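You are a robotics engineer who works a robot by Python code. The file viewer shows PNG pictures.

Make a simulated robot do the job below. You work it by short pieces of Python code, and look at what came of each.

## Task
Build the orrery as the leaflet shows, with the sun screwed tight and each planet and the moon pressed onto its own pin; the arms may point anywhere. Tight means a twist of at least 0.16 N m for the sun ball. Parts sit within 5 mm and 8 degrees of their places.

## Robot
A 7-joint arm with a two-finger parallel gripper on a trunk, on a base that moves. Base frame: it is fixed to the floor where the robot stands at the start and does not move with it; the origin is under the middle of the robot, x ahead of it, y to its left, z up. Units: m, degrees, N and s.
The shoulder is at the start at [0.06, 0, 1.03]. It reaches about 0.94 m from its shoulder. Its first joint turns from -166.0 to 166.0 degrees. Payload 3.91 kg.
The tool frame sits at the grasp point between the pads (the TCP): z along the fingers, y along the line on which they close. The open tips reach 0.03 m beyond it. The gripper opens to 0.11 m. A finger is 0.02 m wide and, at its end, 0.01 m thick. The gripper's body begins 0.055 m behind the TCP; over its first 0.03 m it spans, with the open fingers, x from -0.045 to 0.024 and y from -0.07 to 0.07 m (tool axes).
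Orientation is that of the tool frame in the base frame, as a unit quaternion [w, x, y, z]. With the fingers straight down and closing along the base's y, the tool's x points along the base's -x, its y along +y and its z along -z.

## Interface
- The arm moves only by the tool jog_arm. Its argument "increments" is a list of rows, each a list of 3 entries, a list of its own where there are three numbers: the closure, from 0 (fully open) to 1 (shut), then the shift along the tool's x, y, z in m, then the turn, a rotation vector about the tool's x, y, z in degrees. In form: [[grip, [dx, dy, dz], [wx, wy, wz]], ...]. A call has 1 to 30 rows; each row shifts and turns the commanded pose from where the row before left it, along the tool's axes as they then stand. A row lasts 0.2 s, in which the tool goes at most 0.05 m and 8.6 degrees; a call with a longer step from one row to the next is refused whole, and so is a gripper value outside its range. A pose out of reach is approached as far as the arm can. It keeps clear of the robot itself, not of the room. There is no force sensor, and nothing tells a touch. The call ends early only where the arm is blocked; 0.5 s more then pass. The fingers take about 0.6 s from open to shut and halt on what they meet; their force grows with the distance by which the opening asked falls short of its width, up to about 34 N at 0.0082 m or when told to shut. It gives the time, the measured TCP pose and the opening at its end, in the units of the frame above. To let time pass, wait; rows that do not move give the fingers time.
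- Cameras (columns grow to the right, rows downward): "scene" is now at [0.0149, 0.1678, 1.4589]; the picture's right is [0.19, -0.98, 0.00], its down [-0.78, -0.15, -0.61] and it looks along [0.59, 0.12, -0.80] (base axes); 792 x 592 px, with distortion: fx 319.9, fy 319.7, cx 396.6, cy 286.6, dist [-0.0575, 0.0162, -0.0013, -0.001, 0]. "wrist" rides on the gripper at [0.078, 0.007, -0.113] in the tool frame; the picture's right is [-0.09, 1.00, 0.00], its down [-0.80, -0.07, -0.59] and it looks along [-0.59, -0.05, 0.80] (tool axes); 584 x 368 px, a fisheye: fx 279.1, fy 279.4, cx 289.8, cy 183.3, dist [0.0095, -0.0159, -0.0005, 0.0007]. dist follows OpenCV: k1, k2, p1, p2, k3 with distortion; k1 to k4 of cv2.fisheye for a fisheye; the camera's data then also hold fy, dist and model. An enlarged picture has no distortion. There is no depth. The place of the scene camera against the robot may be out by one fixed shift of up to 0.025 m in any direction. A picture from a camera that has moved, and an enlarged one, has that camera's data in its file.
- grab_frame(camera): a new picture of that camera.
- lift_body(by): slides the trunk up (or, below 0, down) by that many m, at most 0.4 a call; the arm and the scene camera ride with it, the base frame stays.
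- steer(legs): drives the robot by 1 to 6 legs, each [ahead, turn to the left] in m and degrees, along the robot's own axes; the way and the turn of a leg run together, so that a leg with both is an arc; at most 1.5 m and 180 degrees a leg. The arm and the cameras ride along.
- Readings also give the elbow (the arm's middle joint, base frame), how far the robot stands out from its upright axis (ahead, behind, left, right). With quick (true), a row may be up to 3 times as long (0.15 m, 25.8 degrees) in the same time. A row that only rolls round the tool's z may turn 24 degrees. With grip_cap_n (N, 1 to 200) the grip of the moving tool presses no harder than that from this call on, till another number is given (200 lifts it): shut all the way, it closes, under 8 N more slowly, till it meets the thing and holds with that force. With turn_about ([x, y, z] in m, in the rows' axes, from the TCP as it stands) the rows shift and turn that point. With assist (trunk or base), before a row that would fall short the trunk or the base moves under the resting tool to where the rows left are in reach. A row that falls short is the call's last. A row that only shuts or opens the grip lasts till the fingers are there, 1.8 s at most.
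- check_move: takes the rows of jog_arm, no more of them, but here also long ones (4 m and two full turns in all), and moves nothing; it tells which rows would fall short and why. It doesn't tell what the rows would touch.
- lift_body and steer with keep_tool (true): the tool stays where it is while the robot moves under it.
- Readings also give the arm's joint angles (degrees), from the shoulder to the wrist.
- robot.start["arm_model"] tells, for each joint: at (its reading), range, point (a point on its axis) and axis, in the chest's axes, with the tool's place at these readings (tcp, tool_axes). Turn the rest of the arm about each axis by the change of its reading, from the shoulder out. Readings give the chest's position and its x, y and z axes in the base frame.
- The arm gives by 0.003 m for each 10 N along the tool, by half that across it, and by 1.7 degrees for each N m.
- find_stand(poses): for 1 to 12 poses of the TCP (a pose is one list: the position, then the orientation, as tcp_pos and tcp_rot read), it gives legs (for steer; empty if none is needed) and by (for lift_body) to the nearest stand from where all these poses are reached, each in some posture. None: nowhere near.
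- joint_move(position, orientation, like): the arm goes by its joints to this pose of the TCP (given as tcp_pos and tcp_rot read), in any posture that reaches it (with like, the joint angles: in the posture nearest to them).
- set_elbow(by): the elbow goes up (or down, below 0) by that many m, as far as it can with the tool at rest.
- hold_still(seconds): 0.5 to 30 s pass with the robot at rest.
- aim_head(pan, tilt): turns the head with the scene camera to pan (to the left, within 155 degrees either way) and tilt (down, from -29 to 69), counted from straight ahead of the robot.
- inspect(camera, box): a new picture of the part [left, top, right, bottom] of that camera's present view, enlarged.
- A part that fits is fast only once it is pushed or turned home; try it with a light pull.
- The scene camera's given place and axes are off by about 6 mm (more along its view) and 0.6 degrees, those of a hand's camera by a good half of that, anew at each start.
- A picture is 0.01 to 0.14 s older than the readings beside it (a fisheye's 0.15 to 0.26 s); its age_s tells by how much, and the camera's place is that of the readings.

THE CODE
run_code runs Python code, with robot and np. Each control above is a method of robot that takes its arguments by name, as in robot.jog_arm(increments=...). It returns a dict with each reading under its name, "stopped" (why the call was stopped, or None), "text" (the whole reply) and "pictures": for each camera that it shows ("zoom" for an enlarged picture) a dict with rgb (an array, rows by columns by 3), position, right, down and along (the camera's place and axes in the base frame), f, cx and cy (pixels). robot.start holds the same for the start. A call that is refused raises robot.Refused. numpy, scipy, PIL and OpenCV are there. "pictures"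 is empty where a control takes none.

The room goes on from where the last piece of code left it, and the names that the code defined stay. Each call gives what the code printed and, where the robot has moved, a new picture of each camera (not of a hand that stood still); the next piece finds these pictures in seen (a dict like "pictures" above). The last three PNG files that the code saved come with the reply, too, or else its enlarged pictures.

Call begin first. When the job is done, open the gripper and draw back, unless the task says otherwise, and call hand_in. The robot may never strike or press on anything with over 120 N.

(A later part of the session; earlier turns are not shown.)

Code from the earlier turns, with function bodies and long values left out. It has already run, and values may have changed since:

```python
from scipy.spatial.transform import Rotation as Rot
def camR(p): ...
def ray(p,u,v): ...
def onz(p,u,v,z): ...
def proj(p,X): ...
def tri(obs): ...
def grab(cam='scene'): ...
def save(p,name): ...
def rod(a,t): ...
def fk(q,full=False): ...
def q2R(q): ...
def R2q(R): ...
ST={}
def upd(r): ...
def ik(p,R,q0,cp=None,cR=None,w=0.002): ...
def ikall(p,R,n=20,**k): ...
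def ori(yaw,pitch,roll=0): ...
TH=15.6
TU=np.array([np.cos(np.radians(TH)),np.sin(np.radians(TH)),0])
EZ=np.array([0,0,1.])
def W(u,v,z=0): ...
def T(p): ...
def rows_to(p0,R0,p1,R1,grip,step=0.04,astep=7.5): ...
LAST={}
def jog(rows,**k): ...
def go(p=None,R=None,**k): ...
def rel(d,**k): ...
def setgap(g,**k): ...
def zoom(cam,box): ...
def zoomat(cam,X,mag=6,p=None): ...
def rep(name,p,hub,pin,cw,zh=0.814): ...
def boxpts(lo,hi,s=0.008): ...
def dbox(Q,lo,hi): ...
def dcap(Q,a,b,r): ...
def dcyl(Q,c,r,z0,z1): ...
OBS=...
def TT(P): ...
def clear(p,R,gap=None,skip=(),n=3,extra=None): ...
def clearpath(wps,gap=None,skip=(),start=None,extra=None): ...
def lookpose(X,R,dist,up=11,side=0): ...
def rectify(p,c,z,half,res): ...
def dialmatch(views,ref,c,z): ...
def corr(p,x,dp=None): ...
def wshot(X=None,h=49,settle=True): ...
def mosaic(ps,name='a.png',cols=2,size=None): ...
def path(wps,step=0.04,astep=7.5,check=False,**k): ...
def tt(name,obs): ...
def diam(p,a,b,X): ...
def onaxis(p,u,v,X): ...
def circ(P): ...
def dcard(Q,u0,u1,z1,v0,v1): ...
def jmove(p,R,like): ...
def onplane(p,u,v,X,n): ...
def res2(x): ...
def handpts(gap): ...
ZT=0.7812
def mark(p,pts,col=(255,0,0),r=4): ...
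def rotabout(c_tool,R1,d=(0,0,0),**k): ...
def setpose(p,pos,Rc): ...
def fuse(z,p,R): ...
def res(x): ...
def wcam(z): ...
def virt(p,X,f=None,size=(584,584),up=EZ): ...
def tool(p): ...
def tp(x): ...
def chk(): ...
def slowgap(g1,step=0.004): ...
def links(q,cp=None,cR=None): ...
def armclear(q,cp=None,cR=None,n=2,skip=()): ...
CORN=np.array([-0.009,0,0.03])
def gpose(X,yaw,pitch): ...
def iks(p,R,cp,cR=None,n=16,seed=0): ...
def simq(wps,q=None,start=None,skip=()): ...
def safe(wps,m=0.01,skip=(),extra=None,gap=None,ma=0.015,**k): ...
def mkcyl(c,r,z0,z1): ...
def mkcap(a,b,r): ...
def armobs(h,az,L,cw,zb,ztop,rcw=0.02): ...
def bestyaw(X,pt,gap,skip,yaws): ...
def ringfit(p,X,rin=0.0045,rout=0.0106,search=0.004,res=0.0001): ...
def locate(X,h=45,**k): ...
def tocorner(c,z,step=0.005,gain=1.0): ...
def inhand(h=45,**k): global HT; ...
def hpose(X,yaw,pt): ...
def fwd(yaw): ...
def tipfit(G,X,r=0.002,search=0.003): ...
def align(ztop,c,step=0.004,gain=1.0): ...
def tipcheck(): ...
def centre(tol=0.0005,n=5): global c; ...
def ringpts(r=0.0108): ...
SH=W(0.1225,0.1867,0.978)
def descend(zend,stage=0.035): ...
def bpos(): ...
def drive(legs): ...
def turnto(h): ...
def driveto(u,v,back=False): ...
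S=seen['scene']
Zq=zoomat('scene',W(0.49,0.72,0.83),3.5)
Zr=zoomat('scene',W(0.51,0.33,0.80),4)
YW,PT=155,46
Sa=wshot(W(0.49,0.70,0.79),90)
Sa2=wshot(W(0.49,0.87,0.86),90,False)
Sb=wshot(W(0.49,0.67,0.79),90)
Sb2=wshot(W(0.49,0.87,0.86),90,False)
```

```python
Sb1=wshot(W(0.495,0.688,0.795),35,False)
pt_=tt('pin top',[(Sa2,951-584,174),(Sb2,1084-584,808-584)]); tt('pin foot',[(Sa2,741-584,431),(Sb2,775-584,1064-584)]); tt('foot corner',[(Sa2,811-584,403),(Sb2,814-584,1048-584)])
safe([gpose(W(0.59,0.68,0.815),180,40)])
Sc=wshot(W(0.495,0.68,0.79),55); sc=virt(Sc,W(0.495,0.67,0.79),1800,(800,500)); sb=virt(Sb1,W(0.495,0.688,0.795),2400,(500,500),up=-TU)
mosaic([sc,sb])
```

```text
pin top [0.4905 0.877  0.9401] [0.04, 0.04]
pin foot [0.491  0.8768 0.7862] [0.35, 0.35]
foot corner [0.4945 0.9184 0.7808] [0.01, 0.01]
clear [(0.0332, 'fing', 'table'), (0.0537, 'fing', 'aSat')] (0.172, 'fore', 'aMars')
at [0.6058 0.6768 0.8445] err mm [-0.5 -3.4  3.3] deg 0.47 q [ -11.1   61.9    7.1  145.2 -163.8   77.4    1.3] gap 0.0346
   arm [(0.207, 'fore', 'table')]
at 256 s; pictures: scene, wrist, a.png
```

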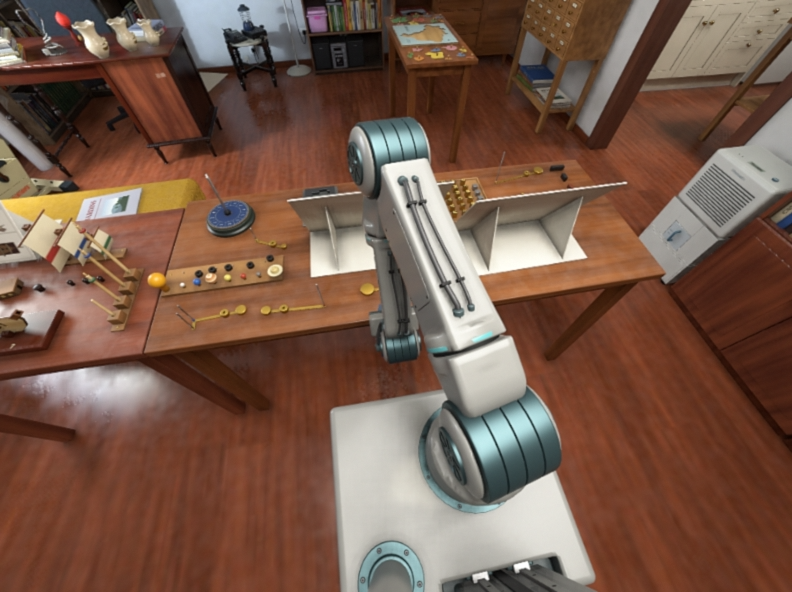

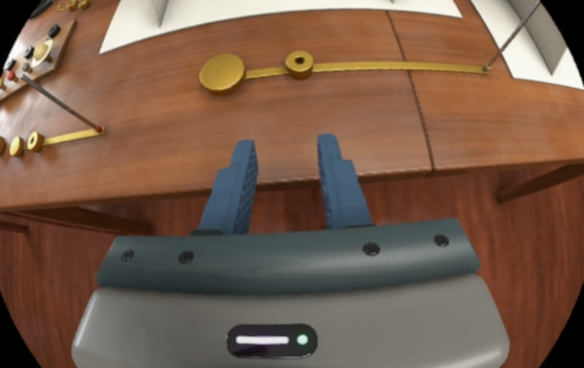

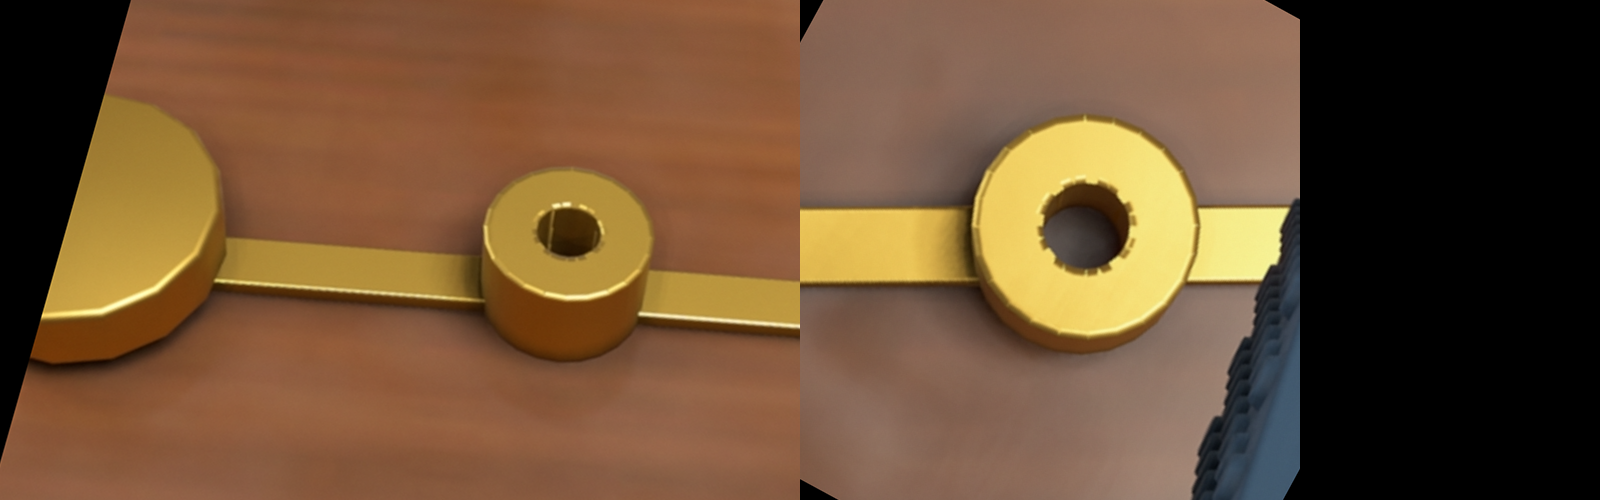

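```python
hb=tt('hub',[(sc,569,231),(sb,286,227)]); print('dia',diam(sc,(485,231),(654,231),hb))
dd=(sc['position']-hb); dd[2]=0; dd/=np.linalg.norm(dd); fr=hb+dd*0.011
print('front top',onaxis(sc,567,298,fr),'bottom',onaxis(sc,562,361,fr))
print('bar',T(onz(sc,400,295,0.783)),T(onz(sc,400,250,0.783)))
OBS['aSat']=armobs(T(hb),90.3,0.19,0.063,ZT,0.94,0.02)
setgap(0.030)
safe([gpose(W(0.53,0.685,0.84),YW,PT),gpose(np.r_[hb[:2],0.815],YW,PT)],m=0.008)
```

```text
hub [0.4926 0.6916 0.7938] [0.03, 0.03]
dia 0.02165934539398611
front top 0.794326549149794 bottom 0.7805217787108419
bar [0.4972 0.6703 0.783 ] [0.4897 0.6695 0.783 ]
gap 0.0305
clear [(0.0196, 'fing', 'aSat'), (0.0331, 'fing', 'table')] (0.138, 'fore', 'aMars')
at [0.5057 0.6843 0.8447] err mm [ 0.3 -1.1  1.9] deg 0.38 q [ -10.6   56.3   10.3  125.5 -133.4   51.1   -7.2] gap 0.0305
   arm [(0.137, 'fore', 'aMars')]
at 258 s; pictures: scene, wrist
```

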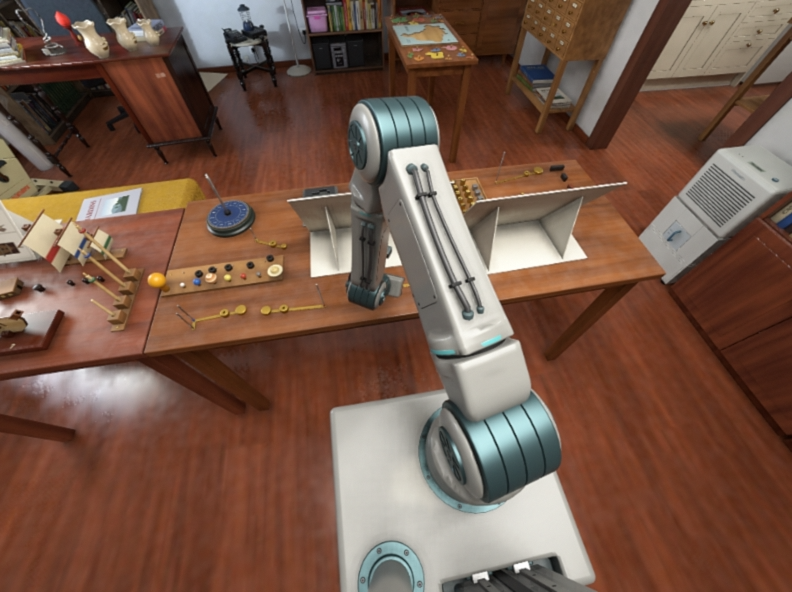

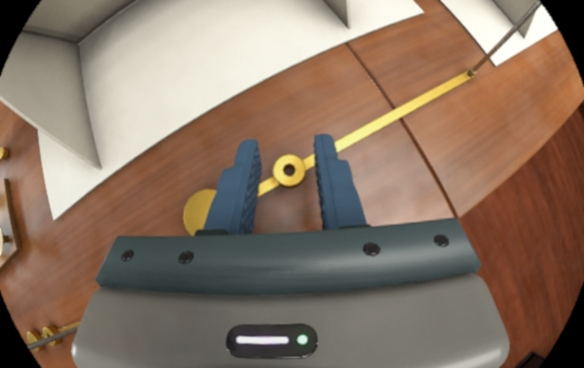

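```python
ZH=0.7942
def reorient(yaw,pt):
    R=ori(TH+yaw,pt,0); e=Rot.from_matrix(R@ST['fR'].T); 
    if np.degrees(e.magnitude())>0.25:
        cp_=ST['p']+ST['R']@CORN; R1=e.as_matrix()@ST['R']; go(cp_-R1@CORN,R1); wshot()
c,G,im=locate(np.r_[hb[:2],ZH]); reorient(YW,PT); c,G,im=locate(c)
tocorner(c,0.797); c,G,im=locate(c); print('corner',T(tp(CORN)))
tocorner(c,0.785,step=0.003); c,G1,im=locate(c); print('corner',T(tp(CORN)),'in tool',(ST['fR'].T@(c-ST['fp'])*1000).round(1))
mosaic([G1,im])
```

```text
found [0.4922 0.6902 0.7942] r mm [ 4.15 10.69] d mm [-0.  -1.5  0. ]
at [0.5057 0.6847 0.8444] err mm [-0.1  0.2 -0.4] deg 0.69 q [ -10.2   56.    10.5  125.7 -133.7   50.6   -7. ] gap 0.0305
found [0.4918 0.6904 0.7942] r mm [ 4.14 10.64] d mm [-0.5  0.1  0. ]
at [0.505  0.685  0.8231] err mm [-0.1  0.4 -1.6] deg 0.00 q [ -10.1   59.3   10.3  124.  -135.1   51.6   -5.9] gap 0.0305
found [0.4928 0.691  0.7942] r mm [ 4.07 10.23] d mm [0.8 0.9 0. ]
corner [0.4919 0.6914 0.7962]
at [0.5065 0.6844 0.8141] err mm [0.7 0.  2.1] deg 0.00 q [ -10.2   61.1   10.2  123.1 -135.8   52.4   -5.1] gap 0.0305
found [0.4924 0.6905 0.7942] r mm [ 4.11 10.36] d mm [-0.3 -0.6  0. ]
corner [0.4926 0.6905 0.7862] in tool [-3.3 -0.1 24.3]
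at 264 s; pictures: scene, wrist, a.png
```

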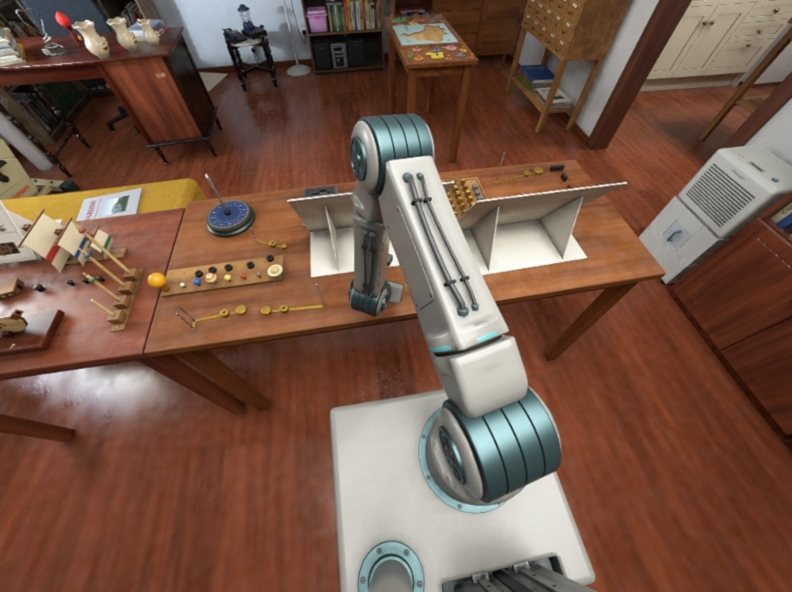

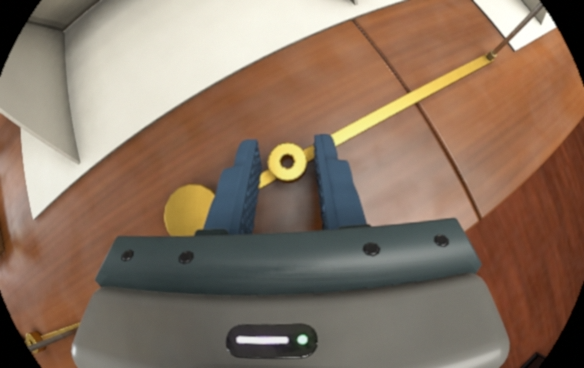

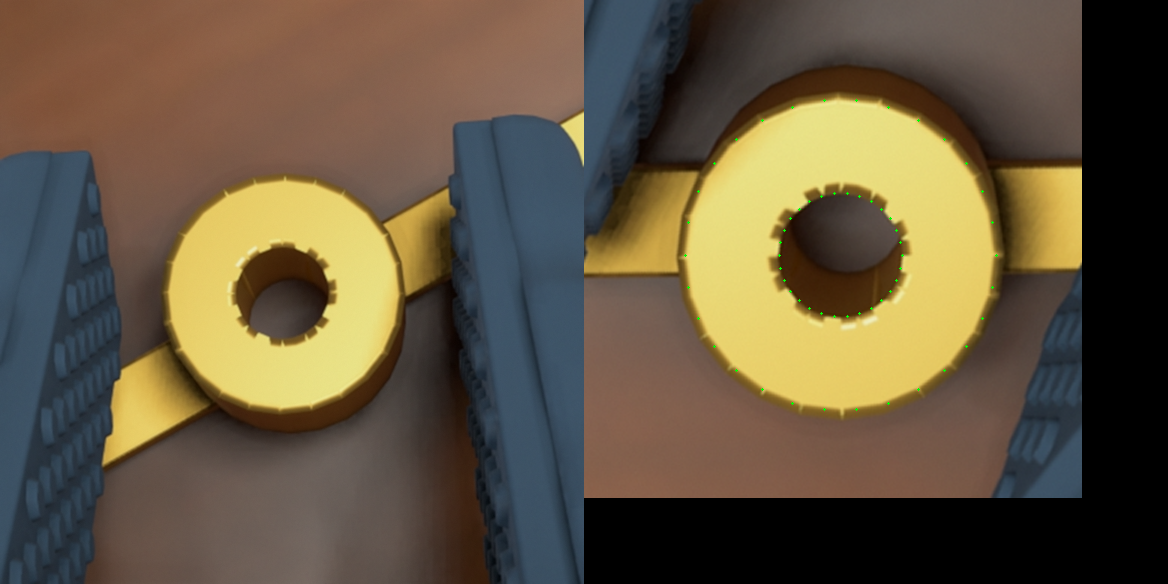

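```python
rel([0,0,-0.0015]); c,G1,im=locate(c); print('corner',T(tp(CORN)))
HT=ST['fR'].T@(c-ST['fp']); UPT=ST['fR'].T@EZ
setgap(0.0,grip_cap_n=200); upd(robot.hold_still(seconds=0.5)); G2,im2=inhand()
PF=ST['fR'].T@(W(0.491,0.8768,0.7862)-ST['fp']); PTp=ST['fR'].T@(pt_-ST['fp'])
Wa=wshot(); Pa=wshot(tp(PF),35,False)
OBS.pop('aSat')
rel([0,0,0.02],step=0.004); upd(robot.hold_still(seconds=1)); G3,im3=inhand(); Wb=wshot(); Pb=wshot(tp(PF),35,False)
mosaic([G2,G3,mark(tool(Pa),[PF]),mark(tool(Pb),[PF])])
```

```text
at [0.5058 0.6853 0.8117] err mm [-1.   0.7 -1. ] deg 0.00 q [ -10.2   61.2   10.2  123.  -135.8   52.4   -5.1] gap 0.0305
found [0.4928 0.6913 0.7942] r mm [ 4.08 10.3 ] d mm [0.2 0.8 0. ]
corner [0.4928 0.6912 0.7843]
gap 0.0211
in hand [-2.13 -0.03 22.86] r [ 4.08 10.29] gap 0.0211
at [0.5053 0.6845 0.8318] err mm [-0.3 -0.9  0. ] deg 0.00 q [ -10.2   58.    10.3  124.6 -134.5   51.1   -6.3] gap 0.0211
in hand [-2.12 -0.01 22.87] r [ 4.08 10.28] gap 0.0211
at 270 s; pictures: scene, wrist, a.png
```

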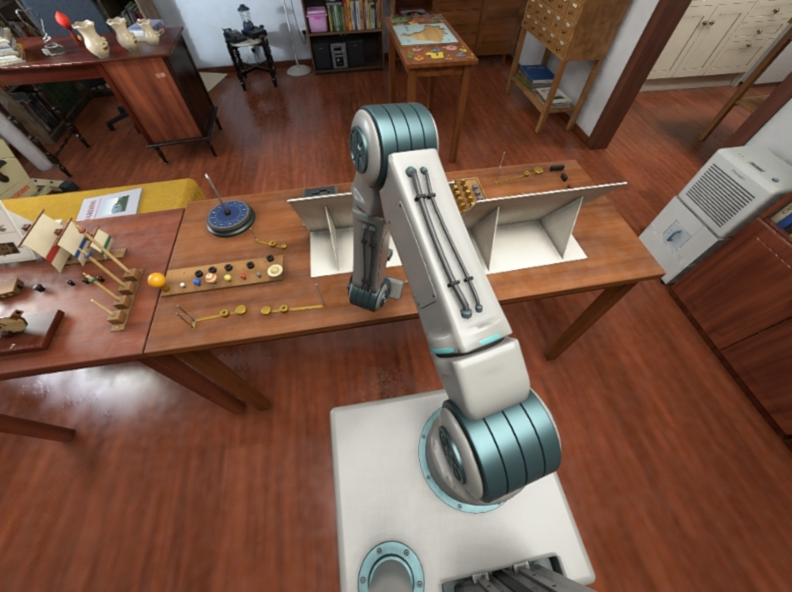

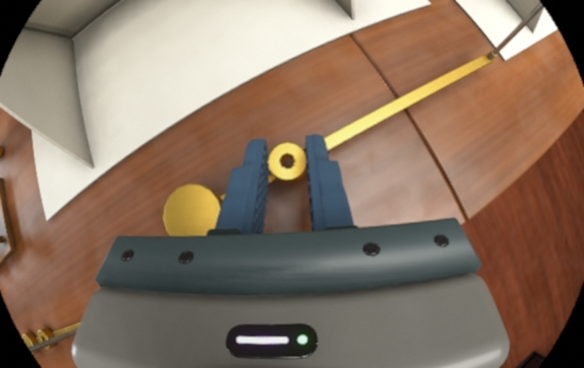

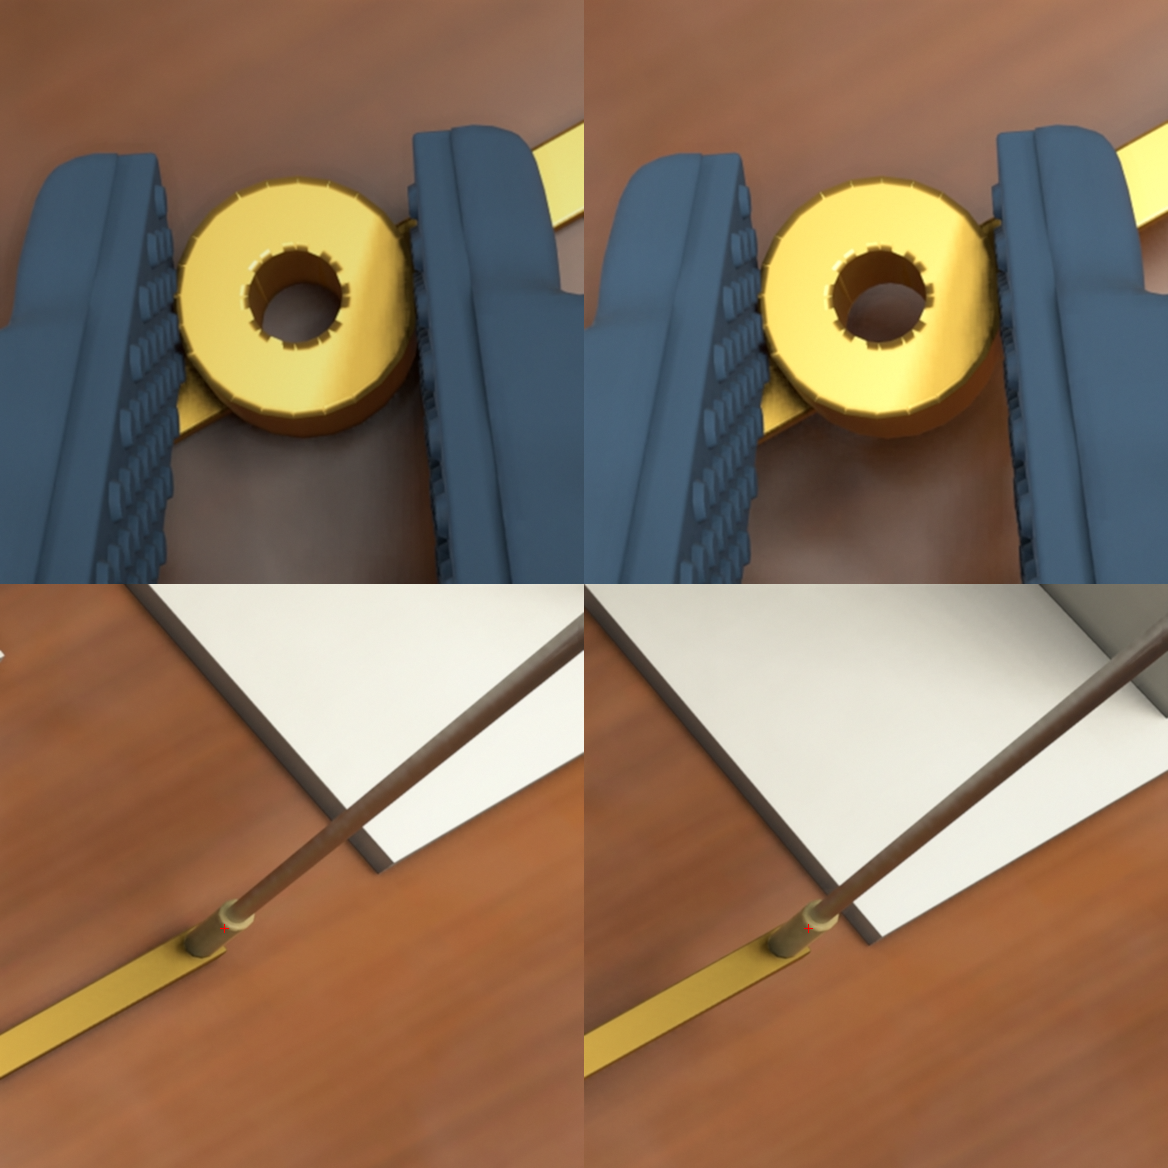

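```python
def armpts(az,L,cw,hp,rcw):
    """points of the held arm in the tool frame, from its present azimuth (table frame)"""
    d=fwd(az); h=tp(HT); b=h-[0,0,0.014]; s_=np.cross(EZ,d)
    P=[b+d*t+s_*k for t in np.linspace(-cw,L,30) for k in (-.004,.004)]+[b+d*L+[0,0,z] for z in np.linspace(0,hp,20)]+[b-d*cw+rcw*(np.cos(t)*d+np.sin(t)*s_) for t in np.linspace(0,6.28,16)]
    return (np.array(P)-ST['fp'])@ST['fR']
HELD=armpts(90.3,0.186,0.063,0.16,0.02)
safe([hpose(W(0.51,0.69,0.86),155,PT),hpose(W(0.55,0.70,1.12),150,PT),hpose(W(0.585,0.72,1.2),130,PT)],extra=HELD,step=0.025,astep=4)
print(LAST['r']['stands out'])
turnto(-90); 
G3,im3=inhand()
upd(robot.aim_head(pan=150,tilt=45));
```

```text
clear [(0.0275, 'held', 'orreryback'), (0.0297, 'held', 'table')] (0.143, 'fore', 'aMars')
at [0.597  0.7078 1.2182] err mm [ 3.  -0.4  0.3] deg 0.37 q [-14.   -2.8  13.2 128.4 -53.1  56.7 -71.1] gap 0.0211
   arm [(0.348, 'fore', 'proofback')]
[0.474, 0.255, 0.258, 0.258]
base (array([1.0374, 0.7525]), np.float64(-90.05441980224042))
in hand [-2.05  0.01 22.93] r [ 4.11 10.32] gap 0.0212
at 281 s; pictures: scene, wrist, 582_zoom.png
```

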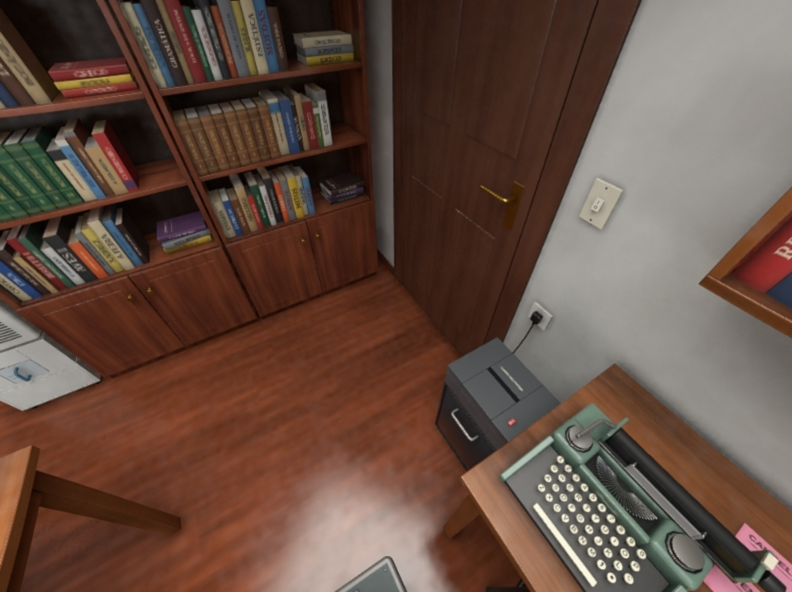

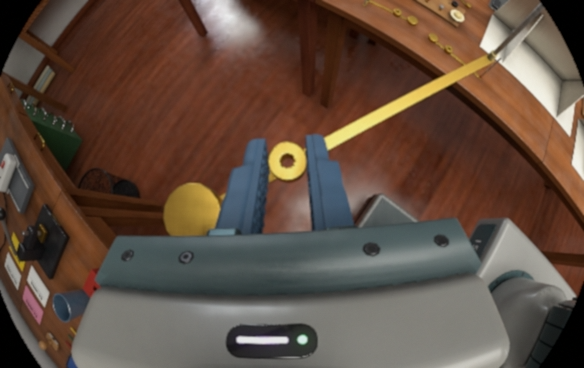

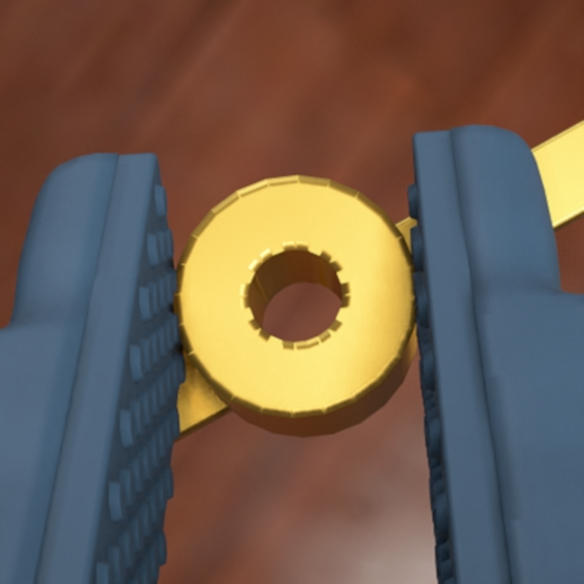

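```python
S=seen['scene']; print([T(onz(S,*q,0)) for q in [(102,380),(258,320),(377,274),(22,410)]])
upd(robot.aim_head(pan=20,tilt=45))
driveto(1.037,1.98,back=True); G3,im3=inhand()
driveto(-0.53,1.98); G3,im3=inhand()
turnto(-90); G3,im3=inhand(); Pb=wshot(tp(PF),35,False); save(mark(tool(Pb),[PF]),'a.png')
```

```text
[array([0.225 , 2.4858, 0.    ]), array([1.1099, 2.4862, 0.    ]), array([1.9788, 2.4891, 0.    ]), array([-0.1373,  2.489 ,  0.    ])]
base (array([1.0367, 1.9849]), np.float64(-89.91118471725717))
in hand [-2.08 -0.02 22.91] r [ 4.1  10.34] gap 0.0212
base (array([1.0363, 1.9851]), np.float64(179.52998712669074))
base (array([-0.5283,  1.9862]), np.float64(-179.6679832402274))
in hand [-2.06 -0.02 22.92] r [ 4.09 10.83] gap 0.0212
base (array([-0.5284,  1.9863]), np.float64(-90.37553499083727))
in hand [-2.05 -0.01 22.93] r [ 4.1  10.78] gap 0.0212
at 308 s; pictures: scene, wrist, a.png
```

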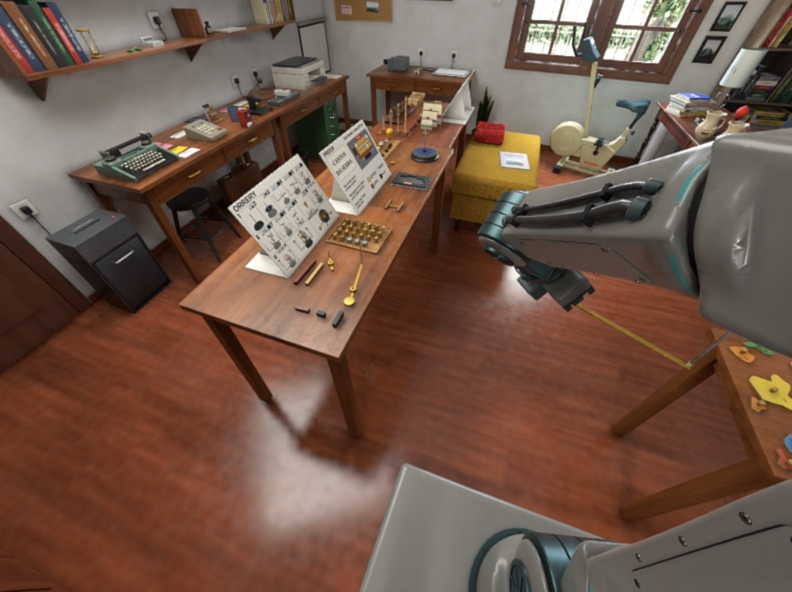

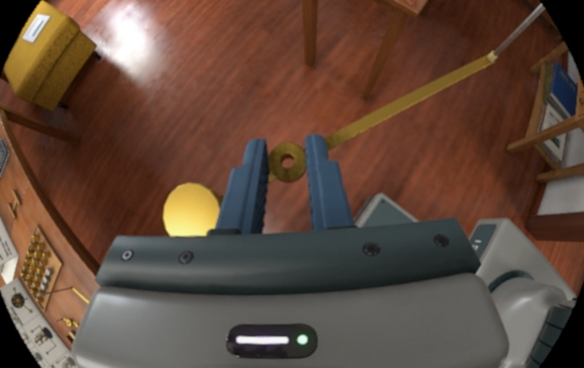

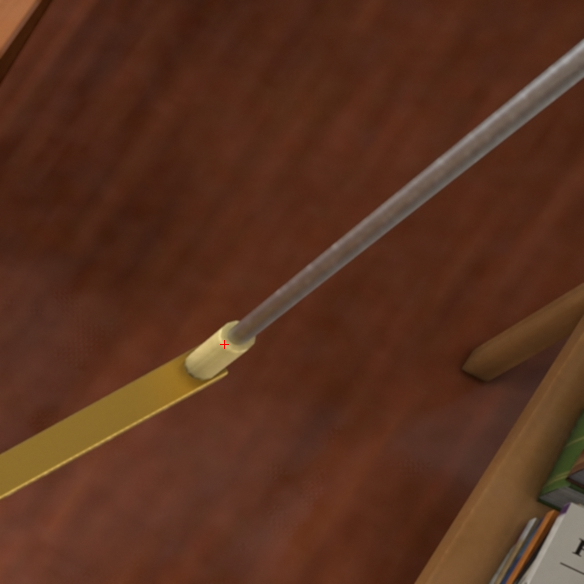

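```python
driveto(-0.53,0.375); turnto(0); drive([[-0.42-bpos()[0][0],0]])
upd(robot.aim_head(pan=-20,tilt=50))
G3,im3=inhand()
def lvl(yaw):
    """tool orientation with the held part's axis upright"""
    R=ori(TH+yaw,PT,0); n=R@UPT; ax=np.cross(n,EZ); return Rot.from_rotvec(ax).as_matrix()@R
def hpose2(X,yaw):
    R=lvl(yaw); return np.array(X)-R@HT,R
YS=-50; HH=0.014
X=SH-fwd(YS)*0.02+[0,0,HH+0.009]
safe([hpose2(X+[0,0,0.05],YS),hpose2(X,YS)],m=0.006,extra=HELD,step=0.025,astep=4)
G=wshot(SH,30); c,rr,im=tipfit(G,SH); print(T(c),rr,(c-SH)*1000,'tilt',np.degrees(ST['fR']@UPT)[:2]); mosaic([mark(G,[SH,tp(HT)]),im])
```

```text
base (array([-0.5283,  1.9863]), np.float64(-89.99461105269606))
base (array([-0.5229,  0.3632]), np.float64(-89.64988198432185))
base (array([-0.5229,  0.3636]), np.float64(0.3084060070616772))
base (array([-0.4198,  0.3646]), np.float64(0.2847946182671137))
in hand [-2.25  0.01 22.74] r [ 4.26 10.56] gap 0.0212
clear [(0.0136, 'held', 'shaft'), (0.0225, 'fing', 'shaft')] (0.2, 'fore', 'shaft')
at [0.1    0.2139 1.0183] err mm [-0.9  1.  -0.7] deg 0.47 q [   5.2   27.2   -2.3  131.2 -114.2   29.7  -27.8] gap 0.0212
   arm [(0.2, 'fore', 'shaft')]
[0.1212 0.187  0.978 ] [0.002 0.002] [-1.3482 -0.0393  0.    ] tilt [-0.1333 -0.1699]
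at 328 s; pictures: scene, wrist, a.png
```

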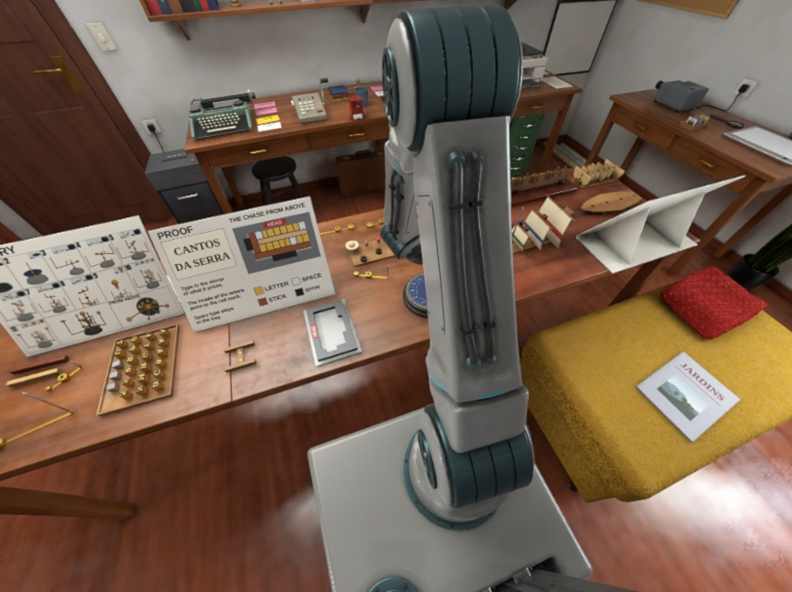

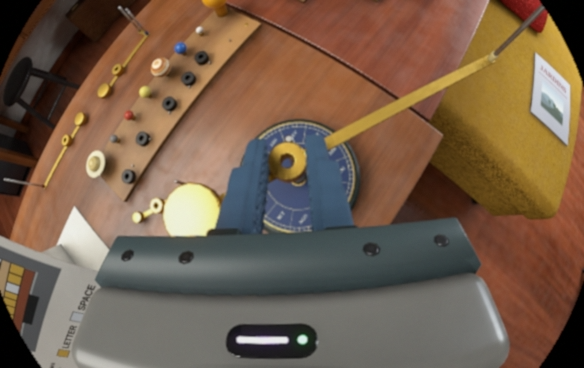

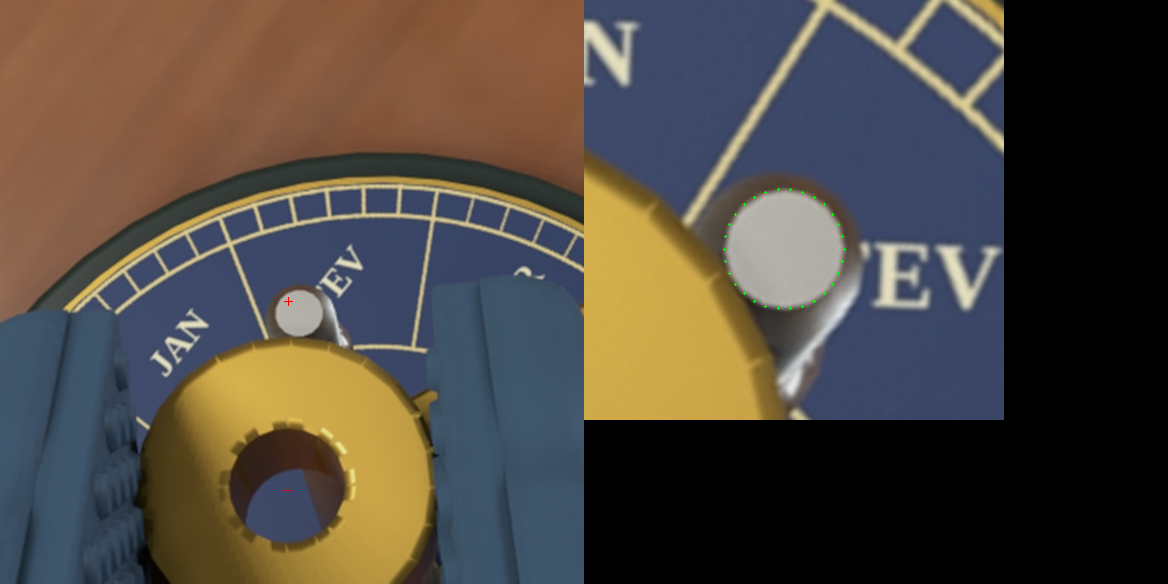

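```python
HT=np.array([-2.06,-0.01,22.92])/1000
align(SH[2]+HH+0.004,c); c,Ga,ia=tipcheck(); centre(tol=0.0008,n=3)
align(SH[2]+0.0055,c,gain=0,step=0.003); c,Gb,ib=tipcheck(); centre(); c,Gc,ic=tipcheck()
mosaic([Ga,ia,Gc,ic])
```

```text
at [0.1123 0.1973 1.0131] err mm [ 0.5 -1.1 -0.3] deg 0.00 q [   6.8   29.    -2.9  128.8 -115.9   28.4  -27.9] gap 0.0212
tip [0.1229 0.1866 0.978 ] r [2.01 2.01] tip-hole mm [  1.37  -0.16 -17.64]
at [0.1139 0.1978 1.014 ] err mm [0.7 0.9 0.8] deg 0.00 q [   6.7   29.    -3.   128.5 -115.6   28.3  -28.2] gap 0.0212
tip [0.1233 0.1867 0.978 ] r [1.74 1.74] tip-hole mm [  0.52  -0.06 -18.66]
at [0.1129 0.1988 1.0011] err mm [-1.   0.7  0.4] deg 0.00 q [   7.4   31.    -2.   128.6 -118.5   29.6  -25. ] gap 0.0212
tip [0.1218 0.1868 0.978 ] r [2.03 2.02] tip-hole mm [ 0.22 -0.65 -5.8 ]
at [0.113  0.199  1.0012] err mm [-0.   0.3  0. ] deg 0.00 q [   7.4   31.    -2.   128.6 -118.5   29.6  -25. ] gap 0.0212
tip [0.1218 0.1867 0.978 ] r [2.02 2.02] tip-hole mm [ 0.18 -0.63 -5.75]
at [0.1125 0.1973 1.0011] err mm [-0.  -1.3 -0.1] deg 0.00 q [   7.5   30.9   -2.1  128.6 -118.6   29.5  -25. ] gap 0.0212
tip [0.122  0.1871 0.978 ] r [2. 2.] tip-hole mm [-0.23  0.47 -5.03]
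at [0.1125 0.1973 1.0012] err mm [ 0.1 -0.3  0. ] deg 0.00 q [   7.5   30.9   -2.1  128.6 -118.6   29.5  -25. ] gap 0.0212
tip [0.122 0.187 0.978] r [2.01 2.01] tip-hole mm [-0.2   0.45 -5.03]
tip [0.122 0.187 0.978] r [2.01 2.01] tip-hole mm [-0.19  0.45 -5.03]
at 337 s; pictures: scene, wrist, a.png
```

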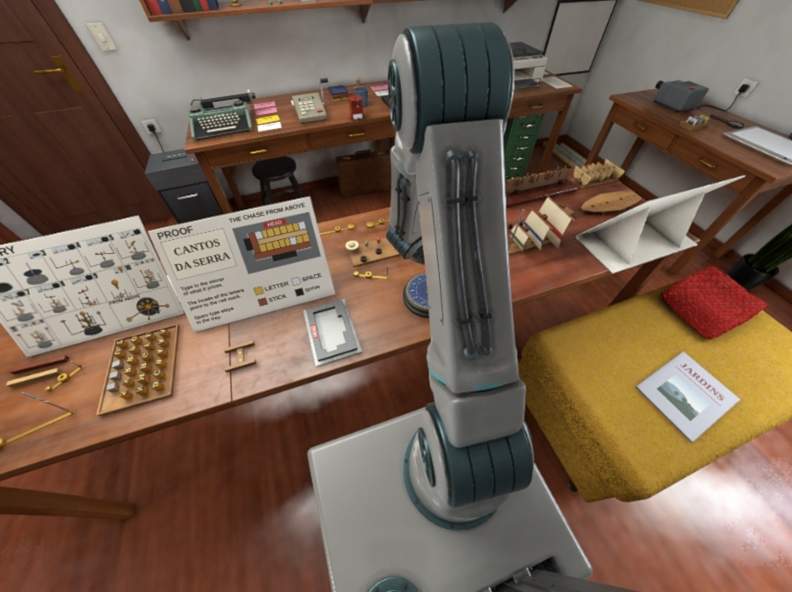

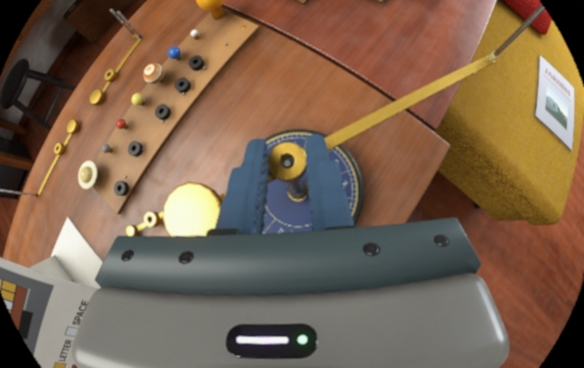

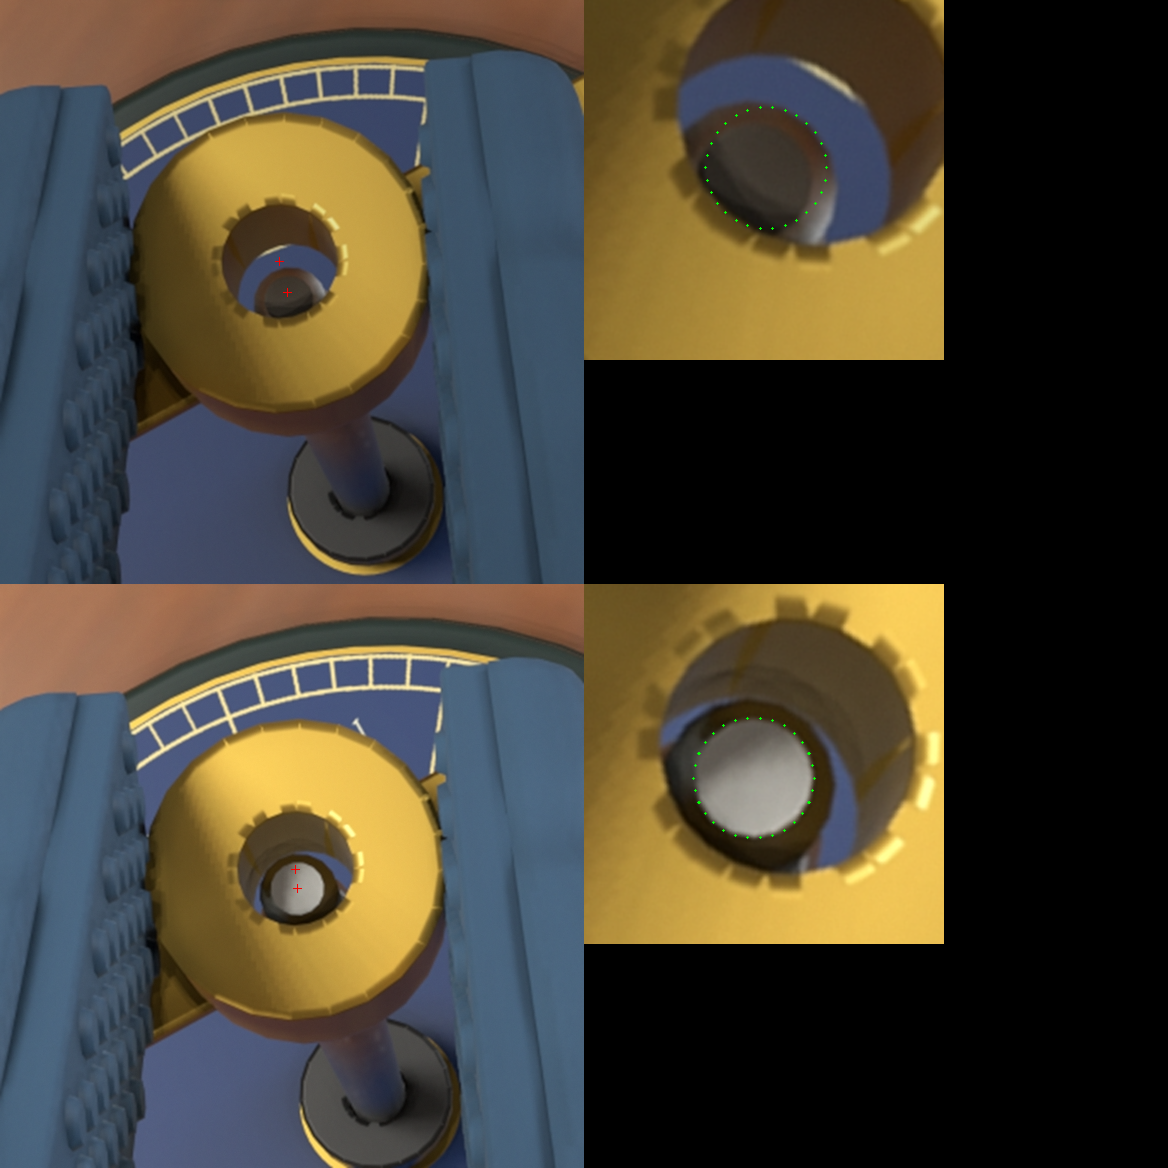

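```python
rel([0,0,-0.018],step=0.002)
G=wshot(tp(HT),35); print('hole',T(tp(HT))); Pb=wshot(tp(PF),35,False)
mosaic([mark(G,np.vstack([ringpts(),SH]),r=2),mark(tool(Pb),[PF])])
```

```text
at [0.1138 0.1962 0.9825] err mm [ 1.5 -0.7 -0.7] deg 0.00 q [   8.5   33.7   -0.9  128.4 -122.    31.3  -21.2] gap 0.0212
hole [0.1229 0.1862 0.9653]
at 339 s; pictures: scene, wrist, a.png
```

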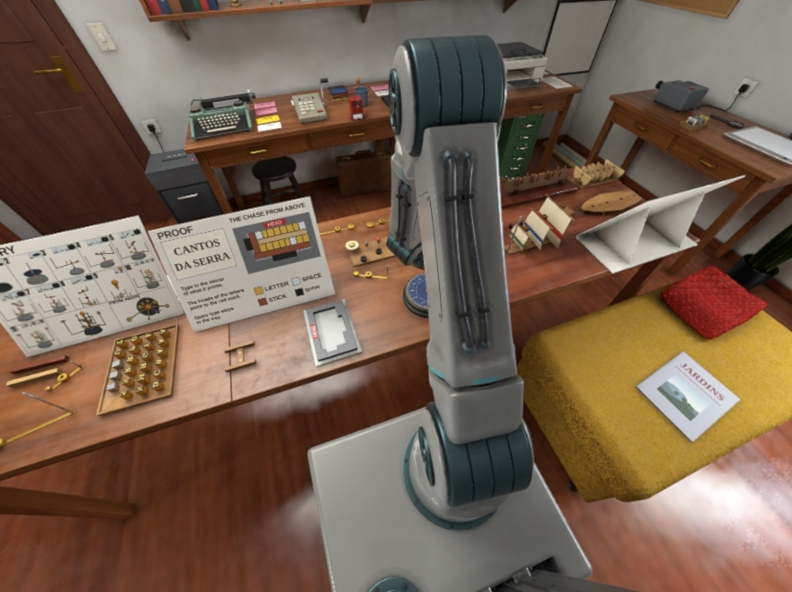

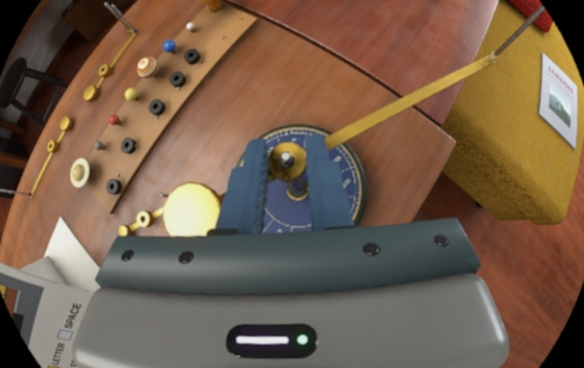

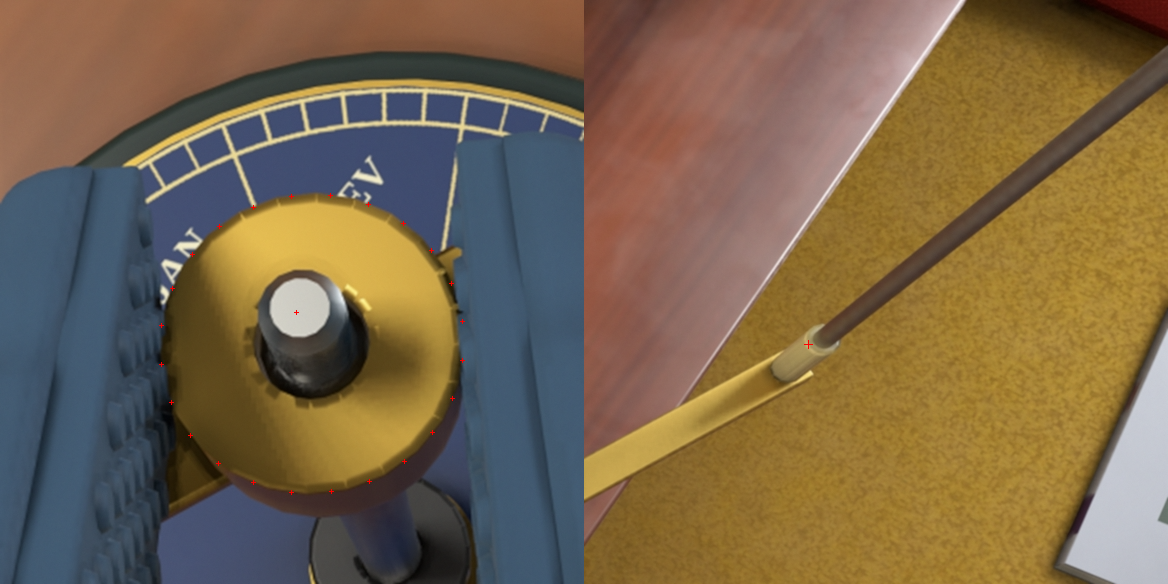

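```python
gs=descend(0.841,stage=0.032); Pb=wshot(tp(PF),35,False)
mosaic(gs+[mark(tool(Pb),[PF])],cols=3,size=(450,450))
```

```text
at [0.1141 0.1973 0.9519] err mm [0.2 1.  0.3] deg 0.16 q [  10.    38.5    0.9  127.8 -127.    34.5  -15.7] gap 0.0212
   hole [0.123  0.1861 0.9345] off [ 0.7 -0.5] [(0.139, 'fore', 'shaft')]
at [0.1134 0.1968 0.92  ] err mm [-0.1 -0.8 -0.5] deg 0.26 q [  10.8   43.5    2.   126.6 -130.1   37.4  -12.1] gap 0.0212
   hole [0.1223 0.1858 0.9017] off [ 0.1 -1. ] [(0.12, 'fore', 'shaft')]
at [0.1142 0.1979 0.8912] err mm [0.6 1.1 1.3] deg 0.20 q [  11.6   48.3    2.8  125.1 -132.7   40.    -9.2] gap 0.0212
   hole [0.1233 0.1876 0.8731] off [0.5 1.1] [(0.107, 'fore', 'shaft')]
at [0.114  0.1982 0.8598] err mm [-0.1  0.7  0.7] deg 0.28 q [  12.5   53.2    3.6  123.3 -135.7   42.7   -6.3] gap 0.0212
   hole [0.123  0.1872 0.8415] off [0.3 0.6] [(0.098, 'fore', 'shaft')]
at 348 s; pictures: scene, wrist, a.png
```

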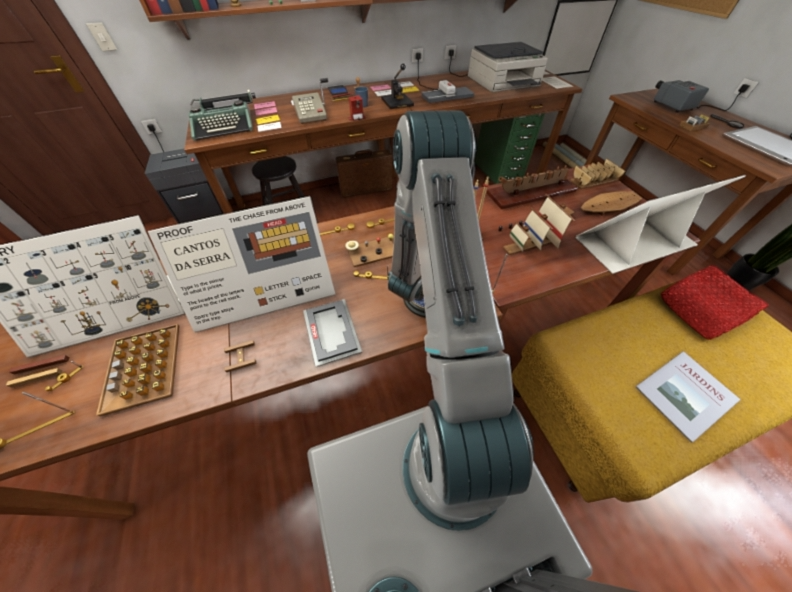

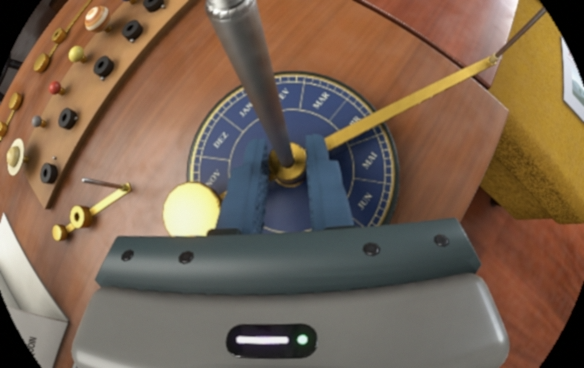

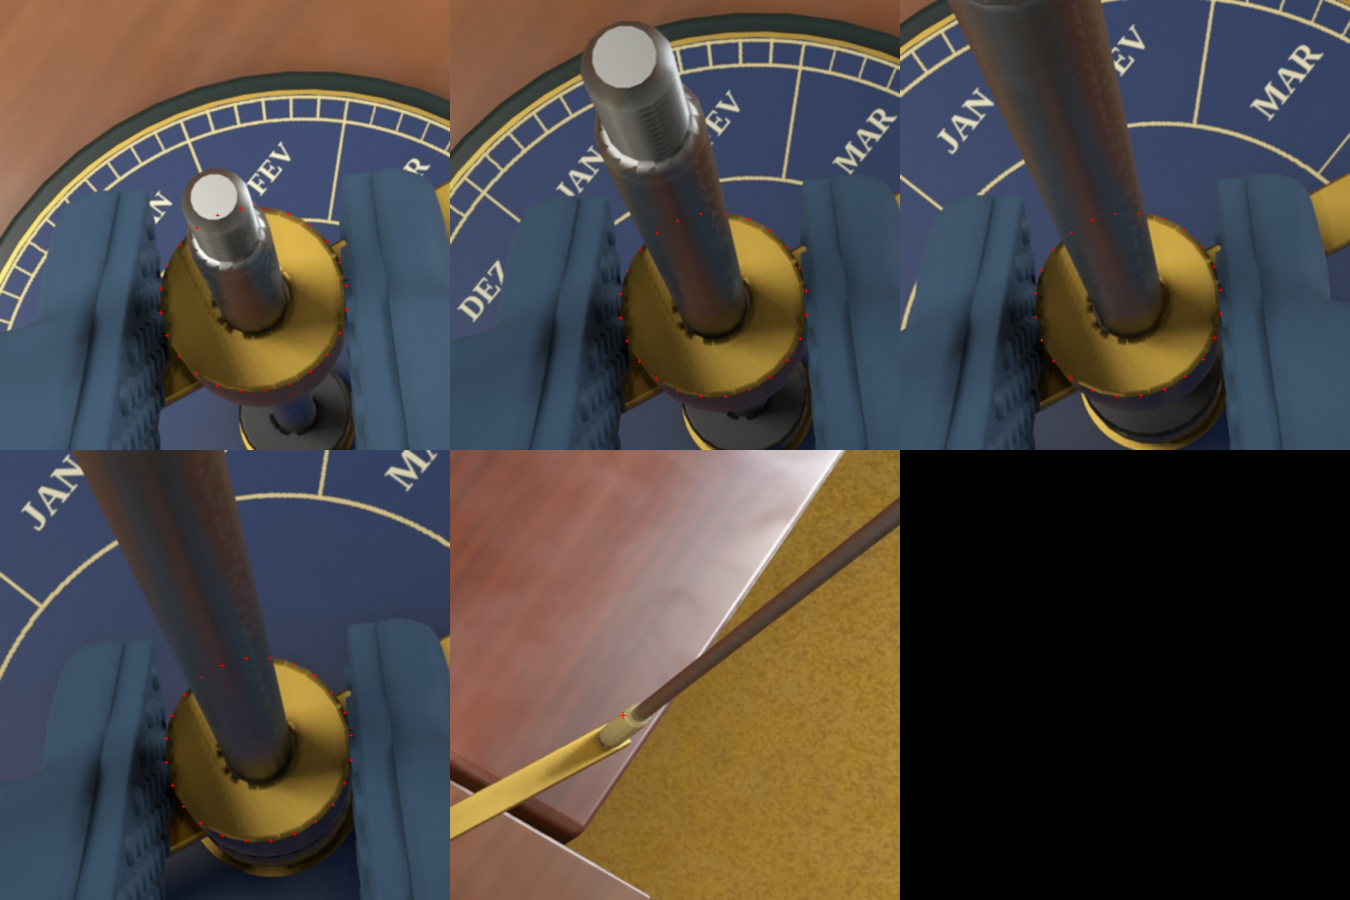

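```python
rel([0,0,-0.001])
setgap(0.030); G=wshot(tp(HT),60)
rel(-fwd(YS)*0.035+[0,0,0.035],step=0.01)
rel(-fwd(YS)*0.03+[0,0,0.0],step=0.01)
G2=wshot(W(0.1225,0.1867,0.83),50); g2=virt(G2,W(0.1225,0.1867,0.83),2000,(584,584))
def stackmarks(p,zs):
    dd=p['position']-SH; dd[2]=0; dd/=np.linalg.norm(dd)
    return mark(p,[np.r_[(SH+dd*0.011)[:2],z] for z in zs],r=6)
mosaic([G,stackmarks(g2,[0.8147,0.8247,0.8387])])
```

```text
at [0.1131 0.1989 0.858 ] err mm [-1.1  0.4 -0.7] deg 0.20 q [  12.5   53.5    3.6  123.2 -135.8   42.8   -6.1] gap 0.0212
gap 0.03
at [0.0908 0.2249 0.8932] err mm [ 0.5 -0.8  0.3] deg 0.28 q [   9.9   47.     4.8  130.  -132.    43.7   -6.4] gap 0.03
at [0.071  0.2494 0.8942] err mm [-0.9  1.4  1. ] deg 0.28 q [   7.7   46.7    6.4  133.5 -130.4   46.9   -4. ] gap 0.03
at 352 s; pictures: scene, wrist, a.png
```

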